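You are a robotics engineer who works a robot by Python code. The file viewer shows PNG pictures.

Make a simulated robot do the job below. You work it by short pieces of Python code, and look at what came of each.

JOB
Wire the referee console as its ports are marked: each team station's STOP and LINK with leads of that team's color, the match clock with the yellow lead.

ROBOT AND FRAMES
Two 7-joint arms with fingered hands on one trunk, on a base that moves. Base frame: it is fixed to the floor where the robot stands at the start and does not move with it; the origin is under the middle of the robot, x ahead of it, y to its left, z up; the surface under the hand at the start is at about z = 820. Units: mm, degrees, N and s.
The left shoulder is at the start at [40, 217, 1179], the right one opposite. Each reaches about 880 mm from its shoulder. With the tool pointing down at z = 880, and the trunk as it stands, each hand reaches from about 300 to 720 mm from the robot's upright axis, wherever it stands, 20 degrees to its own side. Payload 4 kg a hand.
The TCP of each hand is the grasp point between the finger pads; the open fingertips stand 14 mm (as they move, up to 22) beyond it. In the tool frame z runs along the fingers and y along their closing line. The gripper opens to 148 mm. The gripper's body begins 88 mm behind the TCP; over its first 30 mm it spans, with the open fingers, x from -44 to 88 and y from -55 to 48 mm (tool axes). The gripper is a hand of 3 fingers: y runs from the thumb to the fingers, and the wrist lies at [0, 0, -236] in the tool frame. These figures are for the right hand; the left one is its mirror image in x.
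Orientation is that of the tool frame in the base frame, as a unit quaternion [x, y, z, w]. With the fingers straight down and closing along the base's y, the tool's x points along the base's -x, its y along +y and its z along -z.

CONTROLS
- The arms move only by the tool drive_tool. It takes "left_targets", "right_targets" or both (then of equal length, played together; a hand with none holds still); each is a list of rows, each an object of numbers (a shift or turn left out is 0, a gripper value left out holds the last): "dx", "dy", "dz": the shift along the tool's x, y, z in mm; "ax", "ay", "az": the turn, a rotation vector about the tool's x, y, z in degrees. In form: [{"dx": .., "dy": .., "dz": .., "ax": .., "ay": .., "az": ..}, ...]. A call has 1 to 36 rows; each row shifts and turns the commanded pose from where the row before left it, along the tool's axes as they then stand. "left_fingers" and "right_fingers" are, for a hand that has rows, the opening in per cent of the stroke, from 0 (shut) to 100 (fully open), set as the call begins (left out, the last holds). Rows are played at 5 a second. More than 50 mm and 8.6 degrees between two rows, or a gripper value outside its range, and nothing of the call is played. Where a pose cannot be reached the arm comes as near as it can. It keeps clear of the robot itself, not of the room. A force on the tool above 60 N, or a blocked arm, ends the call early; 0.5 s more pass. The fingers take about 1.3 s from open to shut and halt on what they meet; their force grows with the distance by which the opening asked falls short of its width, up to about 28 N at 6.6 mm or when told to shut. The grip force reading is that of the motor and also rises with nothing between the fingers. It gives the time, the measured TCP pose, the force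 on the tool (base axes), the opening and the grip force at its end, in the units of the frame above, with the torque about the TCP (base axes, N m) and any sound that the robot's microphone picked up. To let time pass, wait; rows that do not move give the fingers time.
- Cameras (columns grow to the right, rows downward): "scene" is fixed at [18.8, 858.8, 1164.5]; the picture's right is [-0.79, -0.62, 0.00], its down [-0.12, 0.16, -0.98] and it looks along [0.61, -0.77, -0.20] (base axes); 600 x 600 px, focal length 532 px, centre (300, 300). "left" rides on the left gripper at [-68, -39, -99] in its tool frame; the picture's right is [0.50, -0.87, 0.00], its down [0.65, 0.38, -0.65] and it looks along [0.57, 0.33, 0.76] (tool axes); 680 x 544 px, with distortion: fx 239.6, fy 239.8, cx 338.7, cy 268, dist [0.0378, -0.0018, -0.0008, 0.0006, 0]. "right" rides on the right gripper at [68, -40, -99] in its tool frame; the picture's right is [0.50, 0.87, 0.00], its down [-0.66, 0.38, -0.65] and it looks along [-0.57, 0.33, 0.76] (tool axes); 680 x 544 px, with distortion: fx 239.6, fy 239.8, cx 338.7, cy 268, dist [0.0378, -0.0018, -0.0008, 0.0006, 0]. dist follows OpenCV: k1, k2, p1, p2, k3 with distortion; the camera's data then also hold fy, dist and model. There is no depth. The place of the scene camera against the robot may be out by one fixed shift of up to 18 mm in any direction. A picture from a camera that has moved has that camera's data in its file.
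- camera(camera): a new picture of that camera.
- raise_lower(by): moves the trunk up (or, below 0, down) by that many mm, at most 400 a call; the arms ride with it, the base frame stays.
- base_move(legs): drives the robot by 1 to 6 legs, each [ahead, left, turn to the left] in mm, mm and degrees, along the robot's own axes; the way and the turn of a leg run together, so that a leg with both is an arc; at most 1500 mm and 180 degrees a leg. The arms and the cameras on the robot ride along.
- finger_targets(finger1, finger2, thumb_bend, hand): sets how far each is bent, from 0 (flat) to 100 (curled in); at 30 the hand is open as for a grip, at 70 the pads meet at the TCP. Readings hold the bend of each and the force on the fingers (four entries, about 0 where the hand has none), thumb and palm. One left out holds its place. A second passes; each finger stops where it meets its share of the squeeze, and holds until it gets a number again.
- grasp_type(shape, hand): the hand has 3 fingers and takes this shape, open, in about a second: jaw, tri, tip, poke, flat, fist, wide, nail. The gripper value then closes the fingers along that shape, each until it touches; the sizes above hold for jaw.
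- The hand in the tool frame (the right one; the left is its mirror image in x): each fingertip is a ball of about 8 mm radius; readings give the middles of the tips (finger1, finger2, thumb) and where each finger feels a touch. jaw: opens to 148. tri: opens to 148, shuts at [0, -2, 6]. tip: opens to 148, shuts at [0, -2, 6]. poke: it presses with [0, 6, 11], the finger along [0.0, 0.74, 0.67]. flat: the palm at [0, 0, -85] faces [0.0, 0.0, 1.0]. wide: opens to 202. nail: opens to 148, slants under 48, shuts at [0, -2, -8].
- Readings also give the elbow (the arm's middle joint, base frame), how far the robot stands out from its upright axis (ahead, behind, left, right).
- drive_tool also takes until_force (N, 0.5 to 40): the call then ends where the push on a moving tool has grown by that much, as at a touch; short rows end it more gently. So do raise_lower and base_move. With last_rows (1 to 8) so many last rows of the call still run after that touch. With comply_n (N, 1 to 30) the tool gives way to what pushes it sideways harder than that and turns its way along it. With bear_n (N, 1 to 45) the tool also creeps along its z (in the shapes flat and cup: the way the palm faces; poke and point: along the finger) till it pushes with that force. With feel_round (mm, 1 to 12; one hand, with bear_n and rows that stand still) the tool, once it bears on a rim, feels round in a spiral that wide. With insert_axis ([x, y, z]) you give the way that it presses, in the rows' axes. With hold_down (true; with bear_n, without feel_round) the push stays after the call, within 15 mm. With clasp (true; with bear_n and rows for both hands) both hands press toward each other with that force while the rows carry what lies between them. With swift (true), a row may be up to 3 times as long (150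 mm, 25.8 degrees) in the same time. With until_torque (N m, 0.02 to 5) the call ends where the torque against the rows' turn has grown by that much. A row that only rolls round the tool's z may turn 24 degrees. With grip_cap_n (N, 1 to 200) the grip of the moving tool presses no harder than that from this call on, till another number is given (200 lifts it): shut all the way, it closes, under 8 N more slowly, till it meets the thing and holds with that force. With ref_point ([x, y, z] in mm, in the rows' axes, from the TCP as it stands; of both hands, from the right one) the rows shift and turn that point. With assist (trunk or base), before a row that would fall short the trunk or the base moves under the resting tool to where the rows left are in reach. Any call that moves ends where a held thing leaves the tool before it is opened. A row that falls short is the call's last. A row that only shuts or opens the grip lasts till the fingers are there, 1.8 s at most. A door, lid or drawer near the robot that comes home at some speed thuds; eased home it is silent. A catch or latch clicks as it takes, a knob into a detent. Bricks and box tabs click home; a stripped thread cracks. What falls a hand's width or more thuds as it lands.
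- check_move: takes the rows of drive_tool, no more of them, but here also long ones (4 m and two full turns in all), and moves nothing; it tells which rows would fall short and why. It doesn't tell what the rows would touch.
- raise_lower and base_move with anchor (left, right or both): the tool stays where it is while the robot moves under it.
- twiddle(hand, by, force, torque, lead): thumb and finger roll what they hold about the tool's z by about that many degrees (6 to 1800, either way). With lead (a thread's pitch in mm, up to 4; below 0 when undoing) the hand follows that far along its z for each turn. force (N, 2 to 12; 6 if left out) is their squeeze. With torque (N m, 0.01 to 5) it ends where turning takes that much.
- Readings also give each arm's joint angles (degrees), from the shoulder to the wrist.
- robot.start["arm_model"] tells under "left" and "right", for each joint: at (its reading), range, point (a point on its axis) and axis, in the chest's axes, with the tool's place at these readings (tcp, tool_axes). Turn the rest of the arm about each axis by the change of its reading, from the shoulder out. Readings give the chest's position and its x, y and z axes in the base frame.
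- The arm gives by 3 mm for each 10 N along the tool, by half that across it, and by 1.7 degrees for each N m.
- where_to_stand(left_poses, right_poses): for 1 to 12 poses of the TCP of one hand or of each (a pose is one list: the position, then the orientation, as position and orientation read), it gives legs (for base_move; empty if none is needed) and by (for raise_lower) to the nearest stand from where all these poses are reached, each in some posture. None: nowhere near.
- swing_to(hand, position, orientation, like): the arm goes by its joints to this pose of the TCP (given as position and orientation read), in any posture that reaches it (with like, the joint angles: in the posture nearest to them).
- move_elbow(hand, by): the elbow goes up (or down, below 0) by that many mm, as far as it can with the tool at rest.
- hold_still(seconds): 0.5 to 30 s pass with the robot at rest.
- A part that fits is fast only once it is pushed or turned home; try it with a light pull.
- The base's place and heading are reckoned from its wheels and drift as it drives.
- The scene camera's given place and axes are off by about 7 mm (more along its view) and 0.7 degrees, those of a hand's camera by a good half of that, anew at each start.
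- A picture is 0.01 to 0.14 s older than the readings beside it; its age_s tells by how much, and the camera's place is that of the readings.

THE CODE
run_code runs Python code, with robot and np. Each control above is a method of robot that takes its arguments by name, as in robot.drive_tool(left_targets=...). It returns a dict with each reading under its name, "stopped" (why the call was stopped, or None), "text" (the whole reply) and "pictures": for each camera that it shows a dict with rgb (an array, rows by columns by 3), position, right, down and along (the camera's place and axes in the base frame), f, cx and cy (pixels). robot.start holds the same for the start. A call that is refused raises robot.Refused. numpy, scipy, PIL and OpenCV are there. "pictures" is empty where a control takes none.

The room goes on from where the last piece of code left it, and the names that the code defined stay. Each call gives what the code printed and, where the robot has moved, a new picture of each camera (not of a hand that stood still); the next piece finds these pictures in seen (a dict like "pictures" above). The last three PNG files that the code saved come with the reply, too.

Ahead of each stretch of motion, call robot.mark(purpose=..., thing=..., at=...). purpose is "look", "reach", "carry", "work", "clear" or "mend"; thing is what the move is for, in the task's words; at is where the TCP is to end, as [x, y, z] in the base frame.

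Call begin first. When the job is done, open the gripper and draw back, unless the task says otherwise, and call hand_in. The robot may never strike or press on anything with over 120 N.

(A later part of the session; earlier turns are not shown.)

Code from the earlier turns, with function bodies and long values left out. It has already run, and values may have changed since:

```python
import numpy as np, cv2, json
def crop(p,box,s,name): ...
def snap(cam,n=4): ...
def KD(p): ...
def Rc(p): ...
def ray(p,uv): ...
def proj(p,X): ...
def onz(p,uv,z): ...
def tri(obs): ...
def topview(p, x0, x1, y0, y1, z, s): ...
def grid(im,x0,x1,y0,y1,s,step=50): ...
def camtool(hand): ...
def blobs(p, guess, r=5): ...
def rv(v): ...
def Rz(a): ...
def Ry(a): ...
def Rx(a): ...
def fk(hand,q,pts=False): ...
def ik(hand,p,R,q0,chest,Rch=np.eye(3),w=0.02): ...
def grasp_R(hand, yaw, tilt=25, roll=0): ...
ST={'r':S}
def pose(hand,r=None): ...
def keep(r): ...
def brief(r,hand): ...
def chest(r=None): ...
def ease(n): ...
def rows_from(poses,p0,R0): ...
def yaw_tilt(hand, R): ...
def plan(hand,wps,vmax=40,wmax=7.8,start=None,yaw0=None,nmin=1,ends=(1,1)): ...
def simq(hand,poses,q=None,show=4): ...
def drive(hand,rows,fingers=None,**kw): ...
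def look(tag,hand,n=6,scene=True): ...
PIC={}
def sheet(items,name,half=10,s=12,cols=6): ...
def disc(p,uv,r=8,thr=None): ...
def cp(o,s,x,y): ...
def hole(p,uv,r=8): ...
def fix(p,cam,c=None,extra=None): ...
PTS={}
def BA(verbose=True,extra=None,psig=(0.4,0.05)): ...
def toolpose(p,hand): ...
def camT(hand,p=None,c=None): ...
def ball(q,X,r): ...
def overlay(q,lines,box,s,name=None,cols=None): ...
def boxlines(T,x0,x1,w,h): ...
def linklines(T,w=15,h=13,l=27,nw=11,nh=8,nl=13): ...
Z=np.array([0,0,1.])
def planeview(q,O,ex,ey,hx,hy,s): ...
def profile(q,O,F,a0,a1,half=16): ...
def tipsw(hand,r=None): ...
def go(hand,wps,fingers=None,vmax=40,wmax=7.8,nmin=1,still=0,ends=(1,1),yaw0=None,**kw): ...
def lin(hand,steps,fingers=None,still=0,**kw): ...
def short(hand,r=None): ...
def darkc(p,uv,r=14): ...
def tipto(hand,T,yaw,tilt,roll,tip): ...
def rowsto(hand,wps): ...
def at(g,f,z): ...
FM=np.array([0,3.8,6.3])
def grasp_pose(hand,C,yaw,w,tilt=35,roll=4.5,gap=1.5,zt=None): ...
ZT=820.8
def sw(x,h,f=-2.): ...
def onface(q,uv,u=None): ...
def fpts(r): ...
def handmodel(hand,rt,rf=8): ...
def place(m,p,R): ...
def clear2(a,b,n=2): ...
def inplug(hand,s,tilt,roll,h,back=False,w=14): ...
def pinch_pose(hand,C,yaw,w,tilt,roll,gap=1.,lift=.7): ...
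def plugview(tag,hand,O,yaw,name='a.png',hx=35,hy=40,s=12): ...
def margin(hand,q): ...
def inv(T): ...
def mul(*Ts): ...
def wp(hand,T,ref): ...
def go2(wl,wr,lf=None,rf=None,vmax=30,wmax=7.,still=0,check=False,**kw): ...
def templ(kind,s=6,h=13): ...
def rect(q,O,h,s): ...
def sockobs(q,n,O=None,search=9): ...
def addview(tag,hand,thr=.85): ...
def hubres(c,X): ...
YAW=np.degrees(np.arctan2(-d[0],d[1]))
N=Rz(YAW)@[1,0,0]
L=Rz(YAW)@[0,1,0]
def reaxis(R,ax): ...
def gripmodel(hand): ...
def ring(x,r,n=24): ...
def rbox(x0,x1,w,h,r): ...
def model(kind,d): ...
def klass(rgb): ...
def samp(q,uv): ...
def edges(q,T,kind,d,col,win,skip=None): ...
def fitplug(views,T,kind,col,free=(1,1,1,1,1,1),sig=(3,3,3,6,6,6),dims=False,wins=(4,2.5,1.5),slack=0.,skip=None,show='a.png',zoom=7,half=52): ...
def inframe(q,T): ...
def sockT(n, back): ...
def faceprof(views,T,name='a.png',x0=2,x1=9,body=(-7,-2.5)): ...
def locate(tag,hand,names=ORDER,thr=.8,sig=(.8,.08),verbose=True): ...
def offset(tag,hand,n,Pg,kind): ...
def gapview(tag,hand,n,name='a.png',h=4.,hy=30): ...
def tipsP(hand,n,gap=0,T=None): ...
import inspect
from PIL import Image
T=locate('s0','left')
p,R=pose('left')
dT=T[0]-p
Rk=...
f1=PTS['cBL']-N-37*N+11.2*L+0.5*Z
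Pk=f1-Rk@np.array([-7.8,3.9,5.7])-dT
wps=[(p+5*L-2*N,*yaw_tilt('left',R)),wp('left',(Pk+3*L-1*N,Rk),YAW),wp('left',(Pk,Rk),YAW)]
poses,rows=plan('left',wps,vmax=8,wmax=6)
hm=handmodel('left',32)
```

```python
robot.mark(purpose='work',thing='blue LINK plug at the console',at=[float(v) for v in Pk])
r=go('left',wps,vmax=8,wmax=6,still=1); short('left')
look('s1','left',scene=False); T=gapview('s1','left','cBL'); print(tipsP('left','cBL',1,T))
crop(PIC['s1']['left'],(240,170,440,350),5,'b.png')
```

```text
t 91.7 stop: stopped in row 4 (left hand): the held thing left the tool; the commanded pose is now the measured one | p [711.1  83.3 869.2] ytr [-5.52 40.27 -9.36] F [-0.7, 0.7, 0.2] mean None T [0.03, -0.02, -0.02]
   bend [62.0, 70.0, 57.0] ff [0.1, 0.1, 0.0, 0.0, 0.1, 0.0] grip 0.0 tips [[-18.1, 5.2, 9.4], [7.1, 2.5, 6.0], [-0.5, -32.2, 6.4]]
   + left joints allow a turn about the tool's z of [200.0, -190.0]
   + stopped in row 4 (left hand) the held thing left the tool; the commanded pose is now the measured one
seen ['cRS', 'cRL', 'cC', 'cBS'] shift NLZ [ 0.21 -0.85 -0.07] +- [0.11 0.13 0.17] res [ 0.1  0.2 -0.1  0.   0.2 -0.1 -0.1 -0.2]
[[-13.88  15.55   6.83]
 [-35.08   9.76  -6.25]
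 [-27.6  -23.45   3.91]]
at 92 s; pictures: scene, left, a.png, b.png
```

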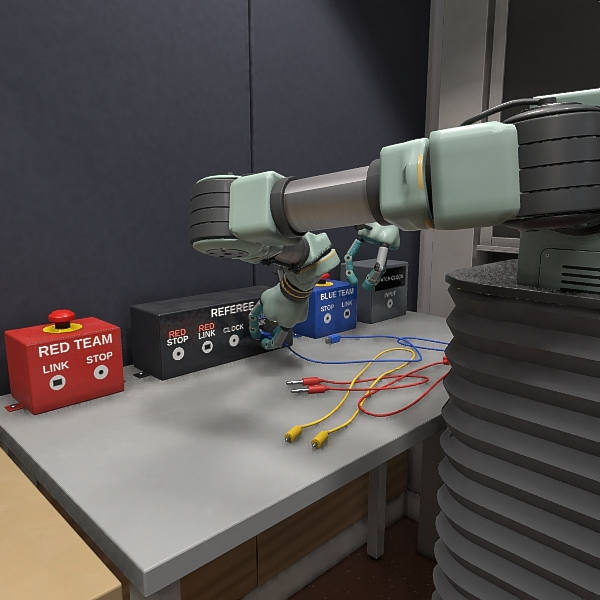

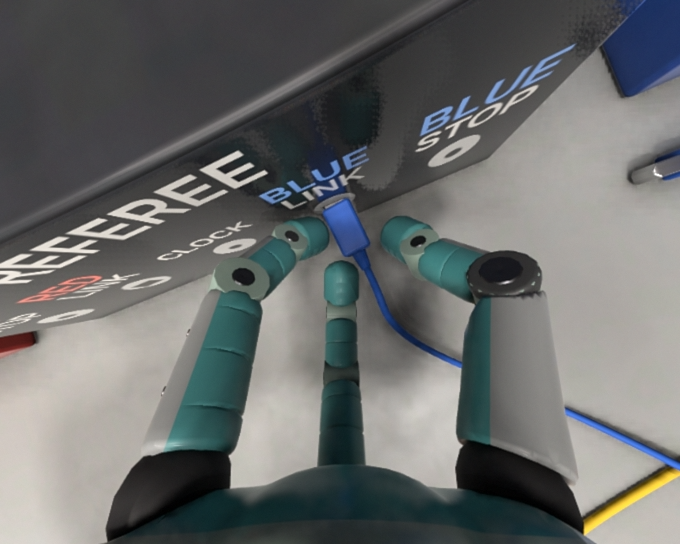

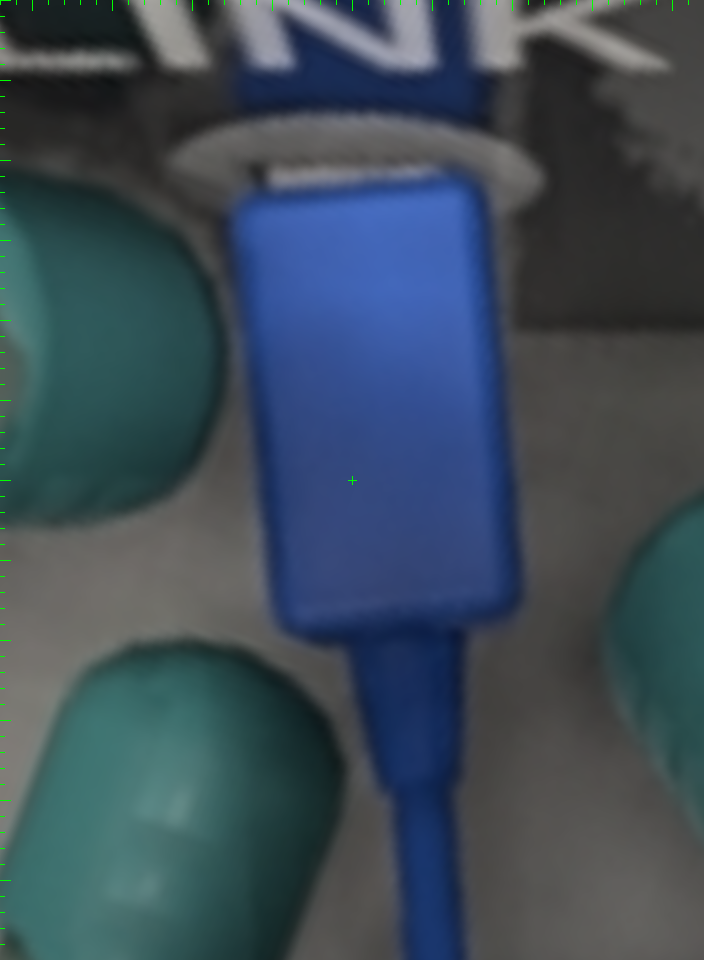

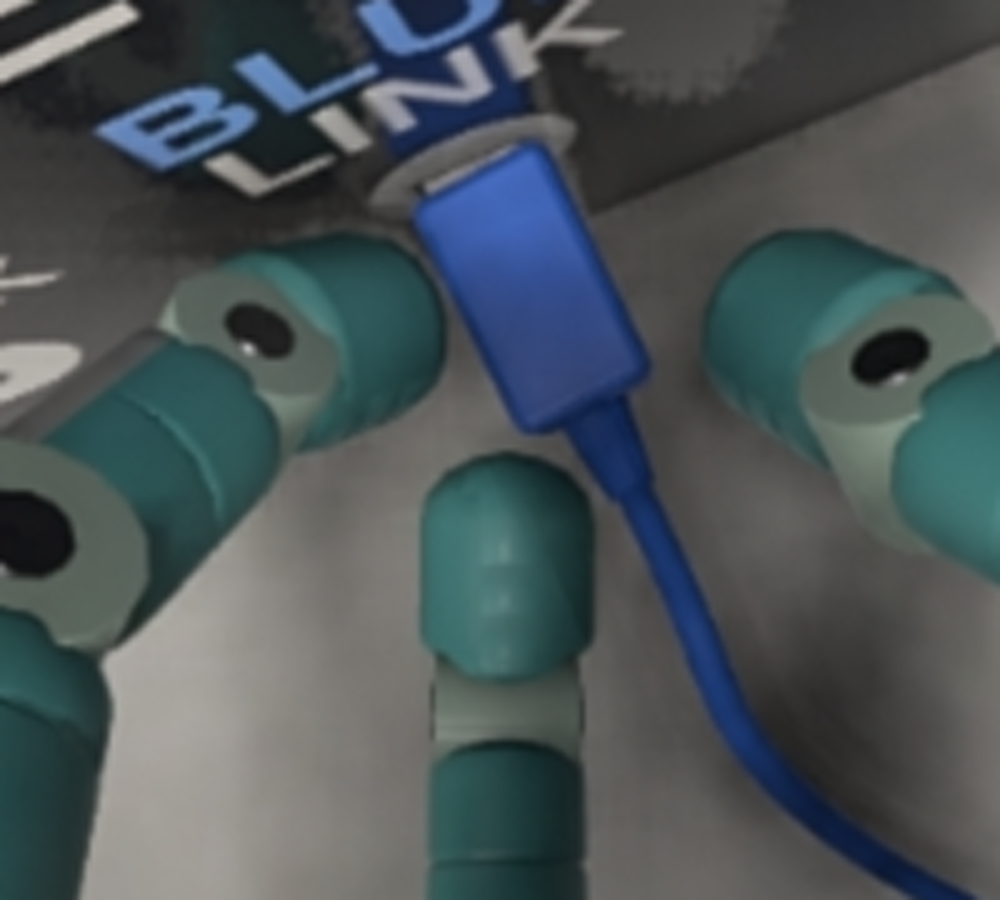

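```python
p,R=pose('left'); dT=T[0]-p; print(dT)
f1=PTS['cBL']-N-37*N+9.5*L+0.5*Z
Pk=f1-Rk@np.array([-7.8,3.9,5.7])-np.array([1.0,-.5,0])
wps=[wp('left',(Pk+3*L-1*N,Rk),YAW),wp('left',(Pk,Rk),YAW)]
r=go('left',wps,vmax=8,wmax=6); short('left')
if not r['stopped']:
    keep(robot.finger_targets(finger1=70,finger2=63,thumb_bend=62,hand='left')); short('left')
look('s2','left',scene=False); T=gapview('s2','left','cBL',hy=36); print(tipsP('left','cBL',1,T))
crop(PIC['s2']['left'],(240,170,440,350),5,'b.png')
```

```text
[ 0.27 -1.02 -1.43]
t 93.2 stop: None | p [696.8  76.9 862.8] ytr [  9.96  37.88 -14.01] F [-0.1, -0.8, 0.0] mean None T [0.01, 0.04, -0.02]
   bend [62.0, 70.0, 57.0] ff [0.0, 0.1, 0.0, 0.0, 0.0, 0.0] grip 0.0 tips [[-18.1, 5.2, 9.4], [7.1, 2.5, 6.0], [-0.5, -32.2, 6.4]]
   + left joints allow a turn about the tool's z of [210.0, -170.0]
t 94.0 stop: None | p [696.9  76.8 863. ] ytr [ 10.    37.66 -14.01] F [-0.1, -0.3, 0.4] mean [0.01, -0.11, -0.24] T [-0.01, 0.01, 0.02]
   bend [70.0, 63.0, 62.0] ff [0.1, 0.1, 0.1, 0.0, 0.0, 0.0] grip 0.0 tips [[-7.3, 3.8, 5.5], [17.5, 9.6, 5.9], [0.0, -23.5, 5.8]]
seen ['cRL', 'cC', 'cBS'] shift NLZ [-0.58  0.4  -0.58] +- [0.11 0.13 0.18] res [-0.2 -0.   0.3  0.1 -0.1 -0. ]
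[[-38.18   8.33  -1.06]
 [-57.17   4.2  -17.53]
 [-35.05 -19.68   0.97]]
at 94 s; pictures: scene, left, a.png, b.png
```

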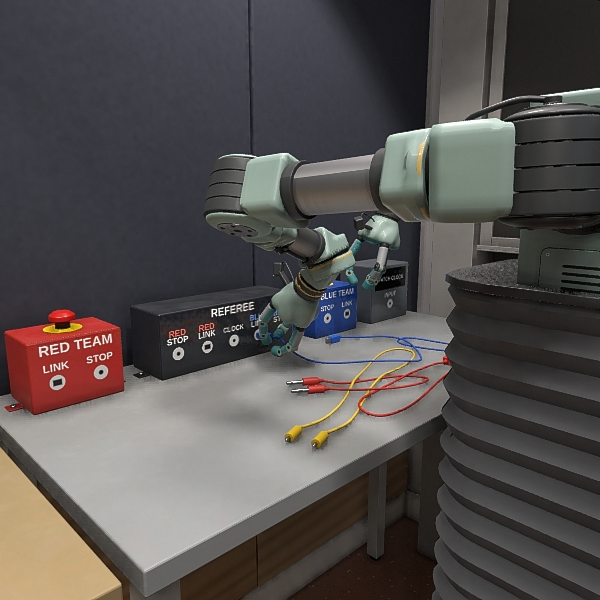

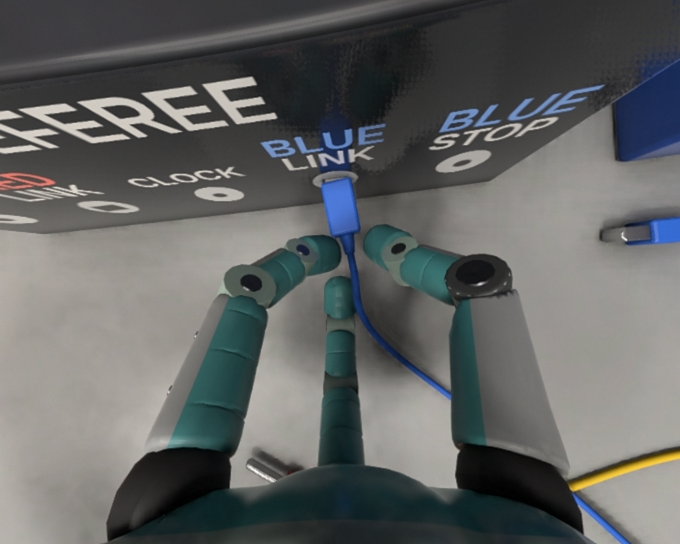

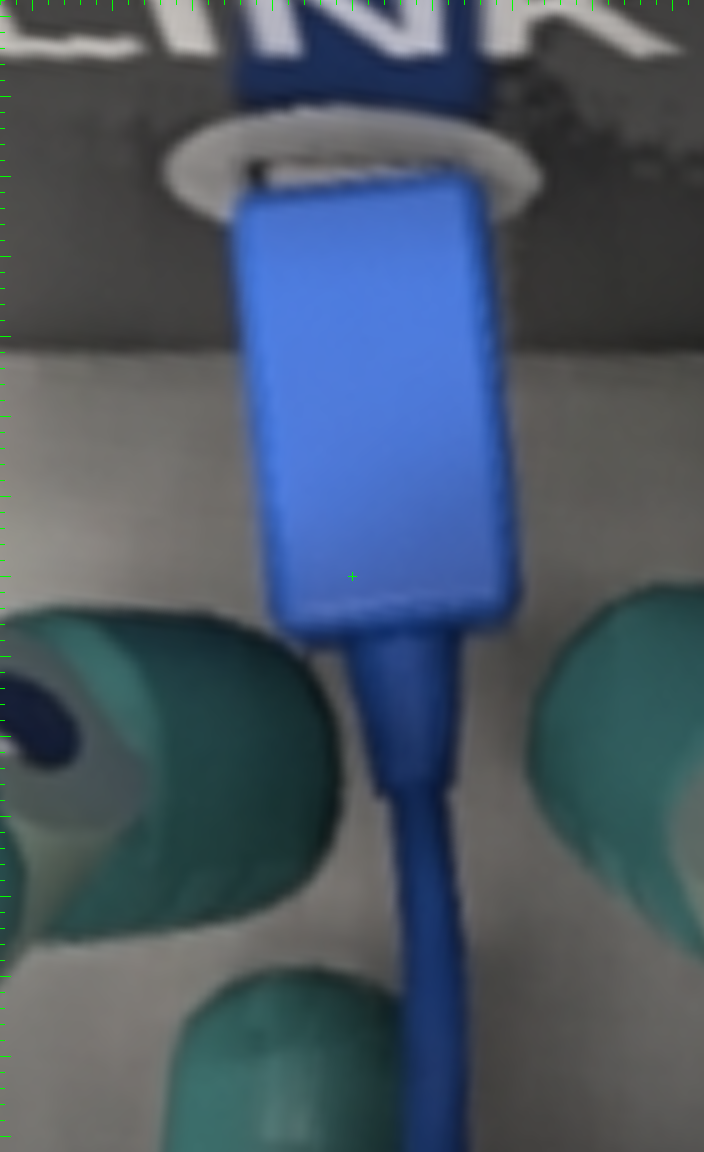

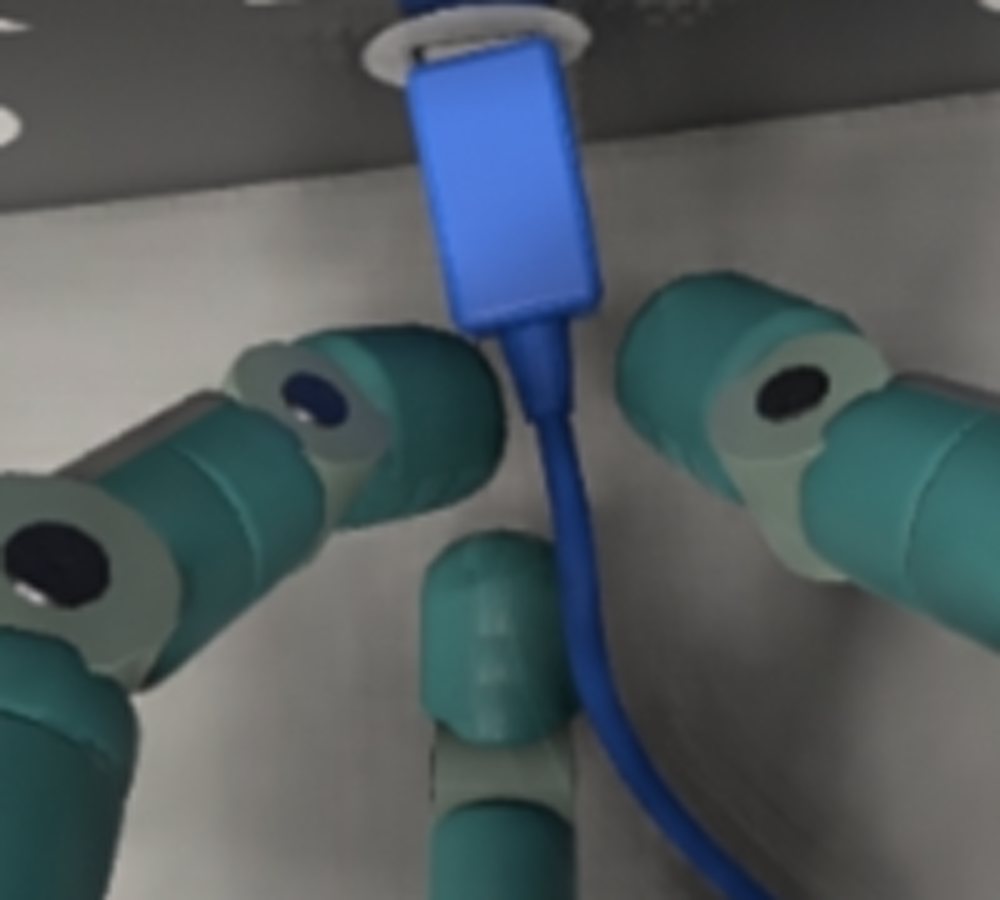

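```python
r=lin('left',[2.5*N+1.3*L+1*Z]); short('left')
keep(robot.finger_targets(thumb_bend=75,hand='left')); short('left')
look('s3','left',scene=False); T=gapview('s3','left','cBL',hy=30); print(tipsP('left','cBL',1,T)); print(ST['r']['left_touch'])
```

```text
t 94.8 stop: None | p [699.8  79.4 865.8] ytr [ 10.11  37.64 -14.04] F [-0.2, -0.5, 0.2] mean None T [0.02, 0.01, 0.03]
   bend [70.0, 63.0, 62.0] ff [0.0, 0.0, 0.0, 0.0, 0.0, 0.1] grip 0.1 tips [[-7.3, 3.8, 5.5], [17.5, 9.9, 7.0], [0.0, -23.5, 5.8]]
   + left joints allow a turn about the tool's z of [210.0, -170.0]
t 95.9 stop: None | p [699.7  78.6 864.4] ytr [ 10.28  37.74 -13.87] F [-0.5, -0.8, 0.4] mean [0.24, -1.51, 0.54] T [0.07, -0.02, 0.08]
   bend [65.0, 63.0, 74.0] ff [14.5, 0.0, 0.0, 0.1, 13.9, 0.0] grip 14.0 tips [[-11.2, 9.8, 7.7], [17.5, 11.1, 7.6], [-0.3, 3.1, 0.9]]
   + left_touch [[-12.9, 6.1, 14.7], None, [-3.7, 0.2, 5.7]]
seen ['cRL', 'cC', 'cBS'] shift NLZ [ 0.14 -0.92  1.52] +- [0.11 0.13 0.18] res [-0.2  0.   0.2  0.   0.  -0.1]
[[-33.5   16.61  -1.03]
 [-54.21   6.81 -18.37]
 [-43.56   6.18  -0.71]]
[[-12.9, 6.1, 14.7], None, [-3.7, 0.2, 5.7]]
at 96 s; pictures: scene, left, a.png
```

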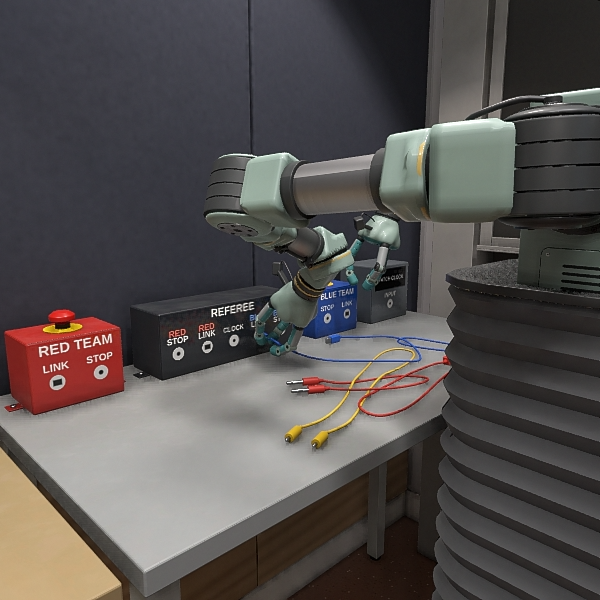

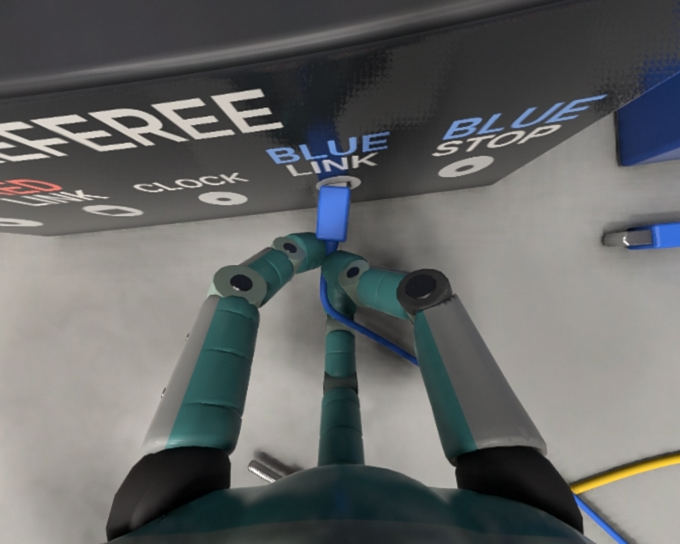

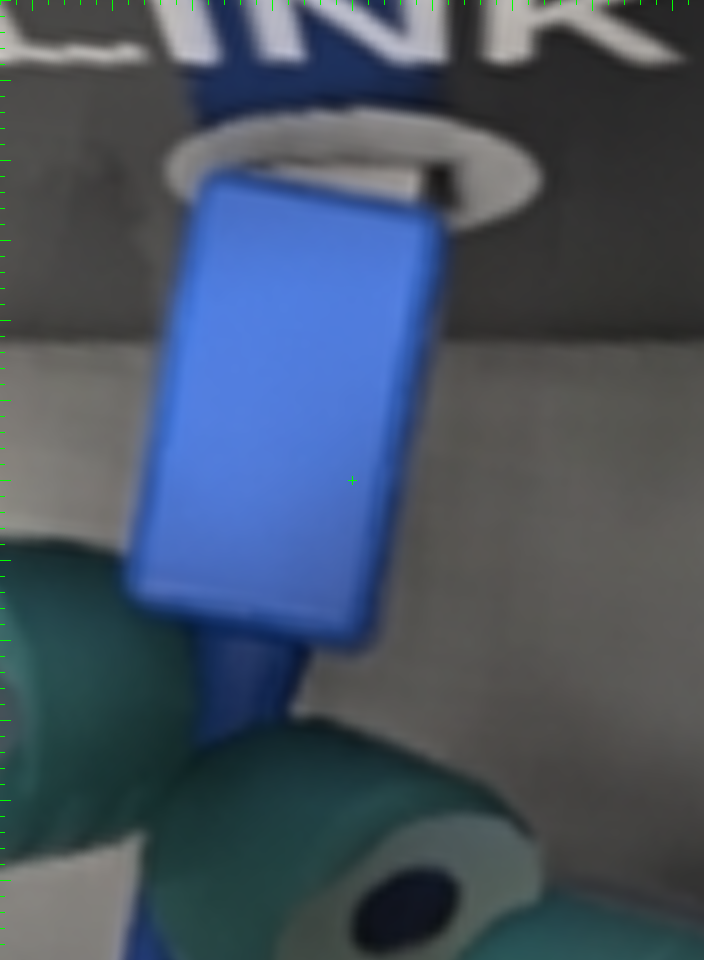

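```python
robot.mark(purpose='mend',thing='blue LINK plug at the console',at=[712,80,866])
keep(robot.finger_targets(finger1=65,finger2=63,thumb_bend=57,hand='left')); short('left')
look('s4','left',scene=False); T=gapview('s4','left','cBL',hy=30); print(tipsP('left','cBL',1,T))
p,R=pose('left'); print(T[0]-p)
TG=mul(sockT('cBL',.8),inplug('left',20,40,0,0.5)); print(TG[0], (TG[0]+np.array([[-7.8,3.9,5.7],[7.8,3.9,5.7],[0,-32,6]])@TG[1].T-PTS['cBL']+N)@np.array([N,L,Z]).T)
```

```text
t 97.2 stop: None | p [700.   78.5 864.9] ytr [ 10.    37.66 -14.01] F [-0.4, 0.6, 0.1] mean [-0.85, -0.18, 0.04] T [-0.02, -0.02, -0.01]
   bend [65.0, 63.0, 58.0] ff [0.3, 0.1, 0.0, 0.0, 0.1, 0.1] grip 0.1 tips [[-15.5, 9.0, 5.9], [17.5, 11.1, 7.6], [-0.6, -30.0, 5.0]]
seen ['cRL', 'cC', 'cBS'] shift NLZ [ 0.24 -0.83  1.52] +- [0.11 0.13 0.18] res [-0.2  0.   0.2  0.1  0.  -0.1]
[[-30.96  17.53   3.56]
 [-53.81   6.85 -17.89]
 [-30.48 -24.21   4.79]]
[ 1.17 -0.49  0.7 ]
[720.89  80.74 869.89] [[-14.21  12.5    5.97]
 [-26.16  12.5   -4.05]
 [-19.99 -23.4    0.73]]
at 97 s; pictures: scene, left, a.png
```

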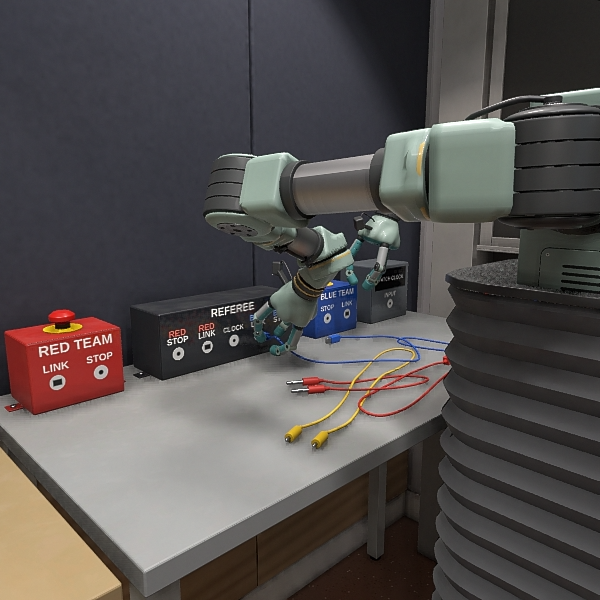

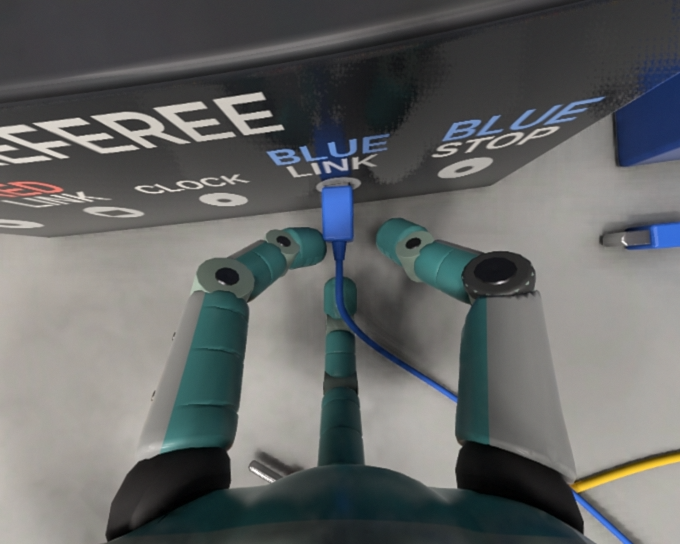

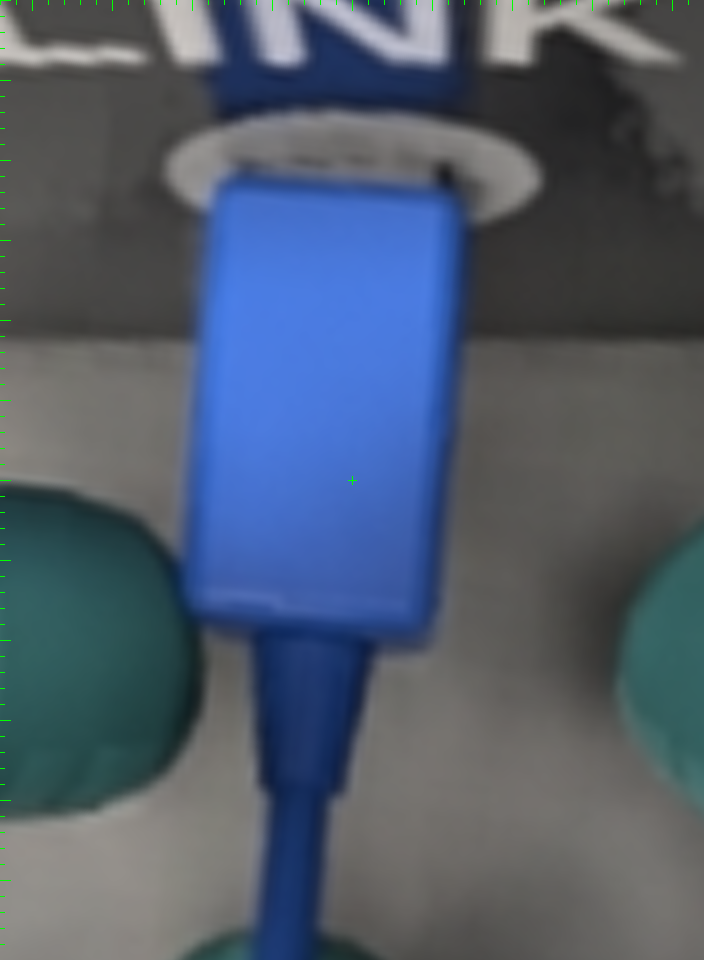

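```python
off=np.array([.8,-.5,.3])
P1=TG[0]-off-10*N+7*L
r=go('left',[wp('left',(P1,TG[1]),YAW)],vmax=10,wmax=7); short('left')
keep(robot.finger_targets(finger1=70,finger2=70,thumb_bend=58,hand='left')); short('left')
look('s5','left',scene=False); T=gapview('s5','left','cBL',hy=30); print(tipsP('left','cBL',1,T)); print(T[0]-pose('left')[0])
```

```text
t 98.8 stop: None | p [711.5  89.4 870.7] ytr [-7.65 40.1   0.11] F [-0.6, -1.1, -0.1] mean None T [-0.01, 0.0, 0.0]
   bend [65.0, 63.0, 56.0] ff [0.0, 0.0, 0.0, 0.1, 0.0, 0.1] grip 0.0 tips [[-14.3, 7.3, 6.1], [17.5, 11.1, 7.6], [0.3, -34.1, 5.5]]
   + left joints allow a turn about the tool's z of [190.0, -200.0]
t 99.7 stop: None | p [711.2  89.5 870.4] ytr [-7.69 40.1  -0.  ] F [0.4, -0.3, 0.1] mean [-0.08, 0.18, 0.08] T [0.01, 0.02, 0.02]
   bend [70.0, 70.0, 57.0] ff [0.0, 0.0, 0.1, 0.1, 0.0, 0.0] grip 0.0 tips [[-7.0, 3.8, 6.4], [8.3, 4.5, 6.1], [1.1, -32.3, 5.5]]
seen ['cRS', 'cRL', 'cC', 'cBS'] shift NLZ [ 0.64 -0.66 -1.09] +- [0.11 0.12 0.18] res [ 0.1  0.1 -0.2  0.   0.3 -0.1 -0.1 -0.1]
[[-24.65  19.78   5.07]
 [-36.55  20.47  -4.56]
 [-31.43 -16.32   0.61]]
[ 0.5  -0.06 -0.37]
at 100 s; pictures: scene, left, a.png
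```

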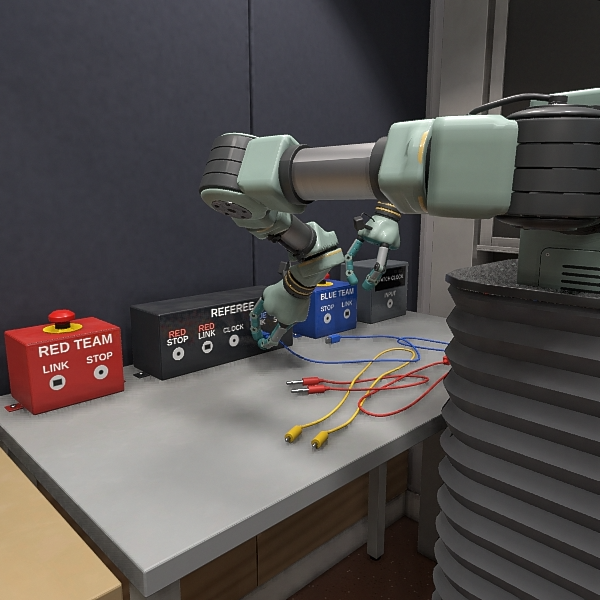

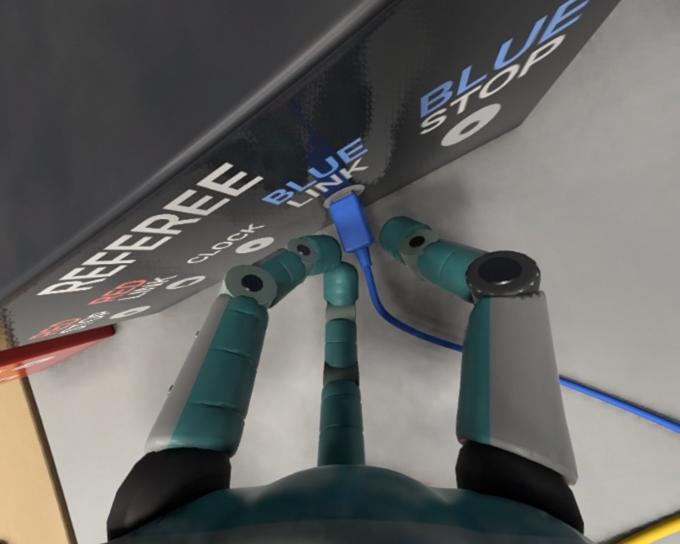

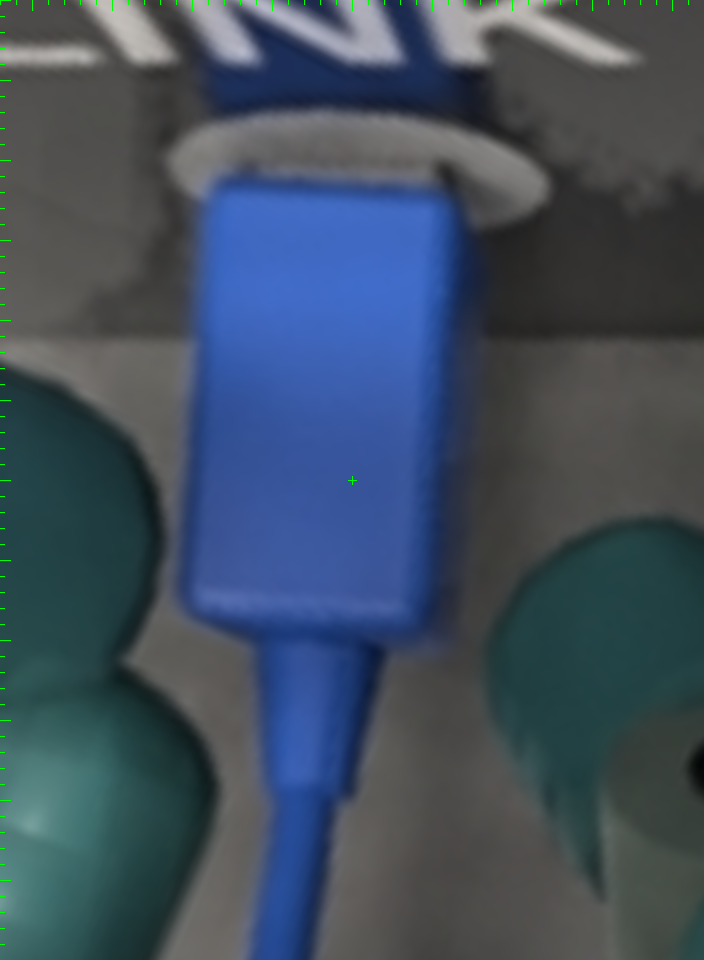

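```python
r=lin('left',[6*N-1.5*L,4*N-3*L,-3*L+.3*Z]); short('left')
keep(robot.finger_targets(thumb_bend=76,hand='left')); short('left')
look('s6','left',scene=False); T=gapview('s6','left','cBL',hy=30); print(tipsP('left','cBL',1,T)); print(ST['r']['left_touch'])
```

```text
t 100.9 stop: None | p [719.9  82.3 869. ] ytr [-7.69 40.1  -0.  ] F [-1.2, 2.8, 0.6] mean None T [0.03, 0.01, 0.0]
   bend [70.0, 70.0, 57.0] ff [1.8, 2.1, 0.0, 0.0, 0.1, 0.1] grip 2.0 tips [[-6.2, 5.6, 5.8], [7.2, 4.3, 6.8], [1.1, -32.3, 5.5]]
   + left_touch [[-3.7, -0.1, 6.5], [5.5, 0.2, 6.2], None]
   + left joints allow a turn about the tool's z of [190.0, -200.0]
t 102.5 stop: None | p [718.9  77.9 869.2] ytr [-8.1  40.   -0.11] F [-1.7, -3.3, -0.4] mean [-1.62, -0.81, -0.13] T [-0.04, 0.05, -0.07]
   bend [68.0, 68.0, 68.0] ff [10.7, 10.7, 0.1, 0.0, 23.5, 0.0] grip 22.2 tips [[-8.2, 7.9, 7.3], [7.1, 8.6, 6.8], [0.4, -17.5, 9.2]]
   + left_touch [[-7.1, 3.4, 6.8], [7.9, 3.6, 7.1], [0.0, -12.2, 8.6]]
seen ['cBS'] shift NLZ [ 0.71 -0.53  0.28] +- [0.24 0.23 0.78] res [ 0.  -0.1]
[[-12.96  13.6    5.43]
 [-24.98  14.37  -4.03]
 [-18.48 -11.77  -1.53]]
[[-7.1, 3.4, 6.8], [7.9, 3.6, 7.1], [0.0, -12.2, 8.6]]
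at 103 s; pictures: scene, left, a.png
```

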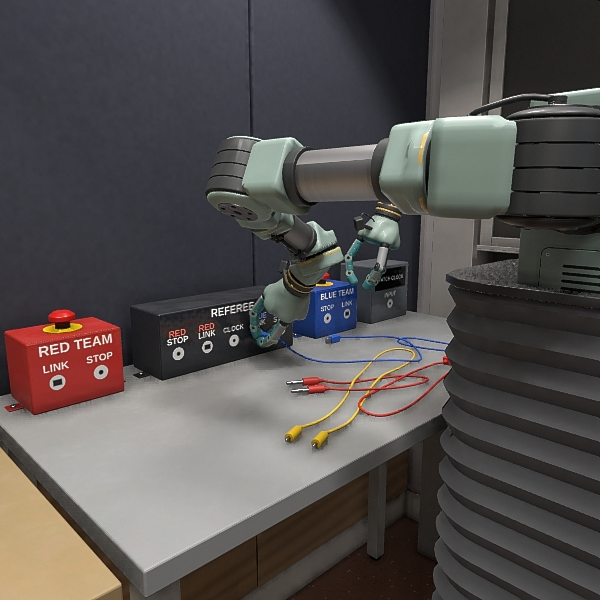

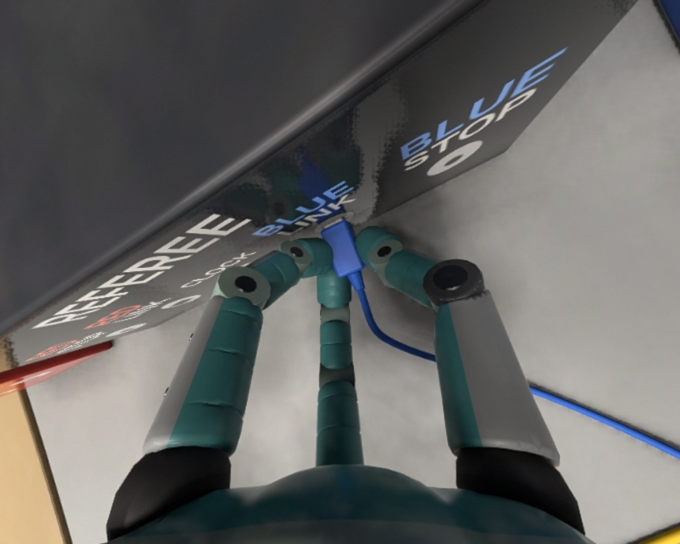

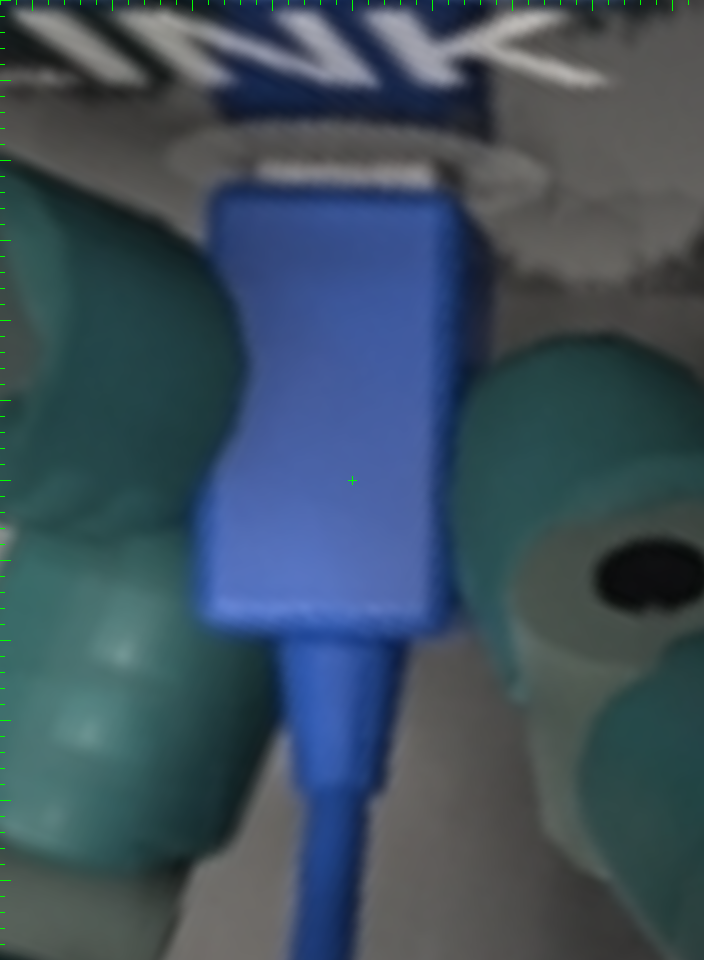

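```python
robot.mark(purpose='work',thing='blue LINK plug at the console',at=[724,77,869])
r=lin('left',[1.0*N-.15*L]*7,until_force=11); short('left')
look('s7','left',scene=False); T=gapview('s7','left','cBL',hy=30); print(tipsP('left','cBL',1,T)); print(ST['r']['left_touch'])
```

```text
t 104.9 stop: stopped in row 7 (left hand): the force on the tool changed by as much as was asked; the commanded pose now lies on the row's line, as far along as the tool got | p [720.2  79.3 871.2] ytr [-8.2  39.49 -0.1 ] F [-4.4, -0.6, 0.7] mean None T [-0.04, 0.04, -0.09]
   bend [70.0, 69.0, 67.0] ff [14.5, 12.3, 0.1, 0.1, 25.1, 0.0] grip 26.1 tips [[-6.5, 5.9, 5.9], [8.0, 6.3, 6.6], [0.1, -20.0, 8.8]]
   + left_touch [[-6.7, 1.8, 8.9], [7.3, 0.9, 5.8], [0.4, -14.6, 9.0]]
   + left joints allow a turn about the tool's z of [190.0, -200.0]
   + stopped in row 7 (left hand) the force on the tool changed by as much as was asked; the commanded pose now lies on the row's line, as far along as the tool got
seen ['cBS'] shift NLZ [-0.18  0.17 -0.08] +- [0.23 0.23 0.76] res [-0.  0.]
[[-14.17  11.91   6.23]
 [-24.9   12.38  -3.53]
 [-17.66 -13.98  -0.11]]
[[-6.7, 1.8, 8.9], [7.3, 0.9, 5.8], [0.4, -14.6, 9.0]]
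at 105 s; pictures: scene, a.png
```

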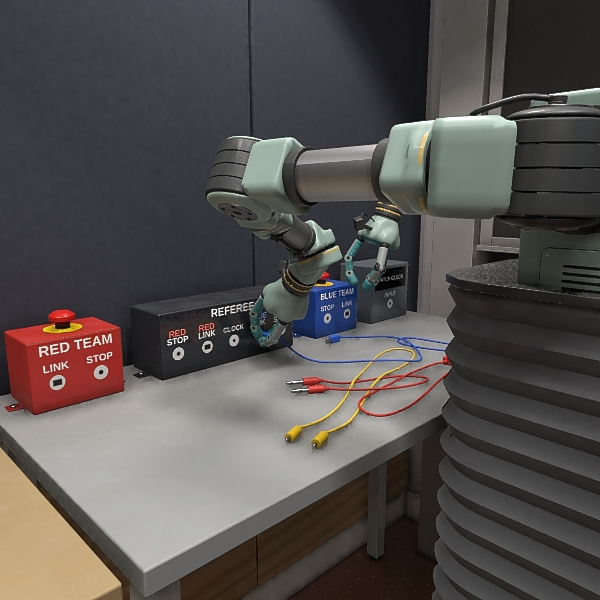

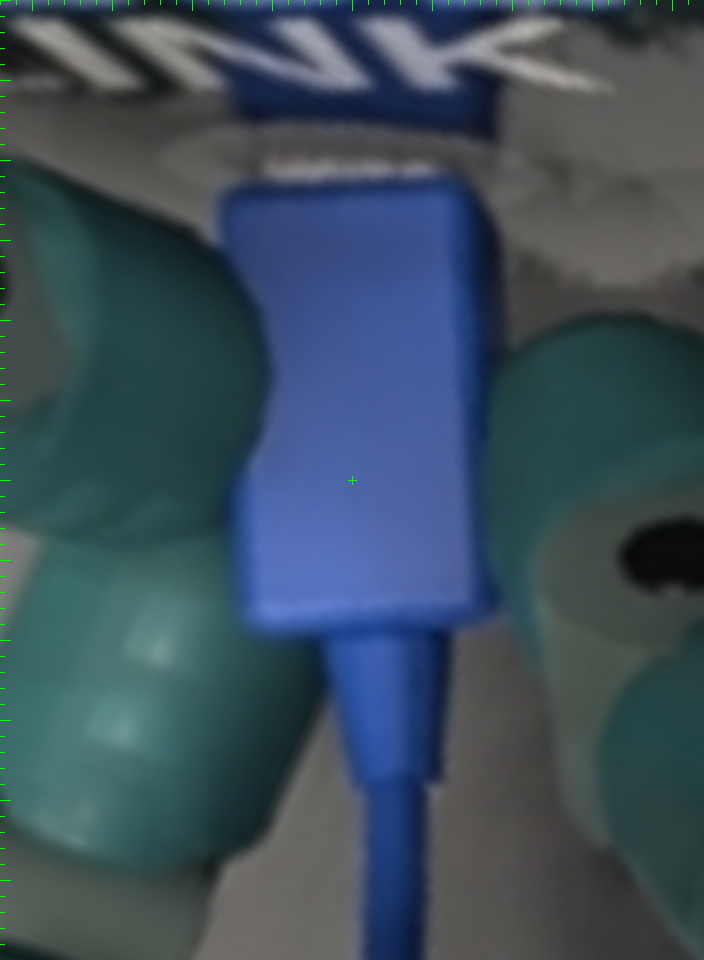

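```python
robot.mark(purpose='clear',thing='blue LINK plug at the console',at=[660,100,915])
keep(robot.finger_targets(finger1=70,finger2=70,thumb_bend=58,hand='left')); short('left')
look('s8','left',scene=False); T=gapview('s8','left','cBL',hy=30,name='c.png'); print(tipsP('left','cBL',1,T))
look('r0','right')
q=fix(PIC['r0']['right'],'right')
Image.fromarray(PIC['r0']['right']['rgb']).resize((1360,1088)).save('a.png')
Image.fromarray(grid(topview(q,300,760,-400,200,ZT+5,2),300,760,-400,200,2)).save('b.png')
```

```text
t 106.2 stop: None | p [720.9  79.8 871.7] ytr [-7.66 40.23 -0.25] F [-0.2, 0.8, 0.6] mean [-1.63, 2.08, -0.17] T [-0.03, -0.01, 0.02]
   bend [68.0, 69.0, 56.0] ff [0.0, 1.4, 0.1, 0.0, 0.0, 0.0] grip 0.7 tips [[-7.7, 8.1, 8.7], [7.6, 4.9, 5.7], [-0.5, -38.6, 8.1]]
   + left_touch [None, [5.1, -0.2, 6.7], None]
seen ['cBS'] shift NLZ [ 0.36 -0.35  0.16] +- [0.23 0.23 0.77] res [ 0. -0.]
[[ -9.89  15.31   4.74]
 [-23.5   12.08  -2.85]
 [-15.72 -31.41   0.65]]
at 106 s; pictures: scene, left, c.png, a.png, b.png
```

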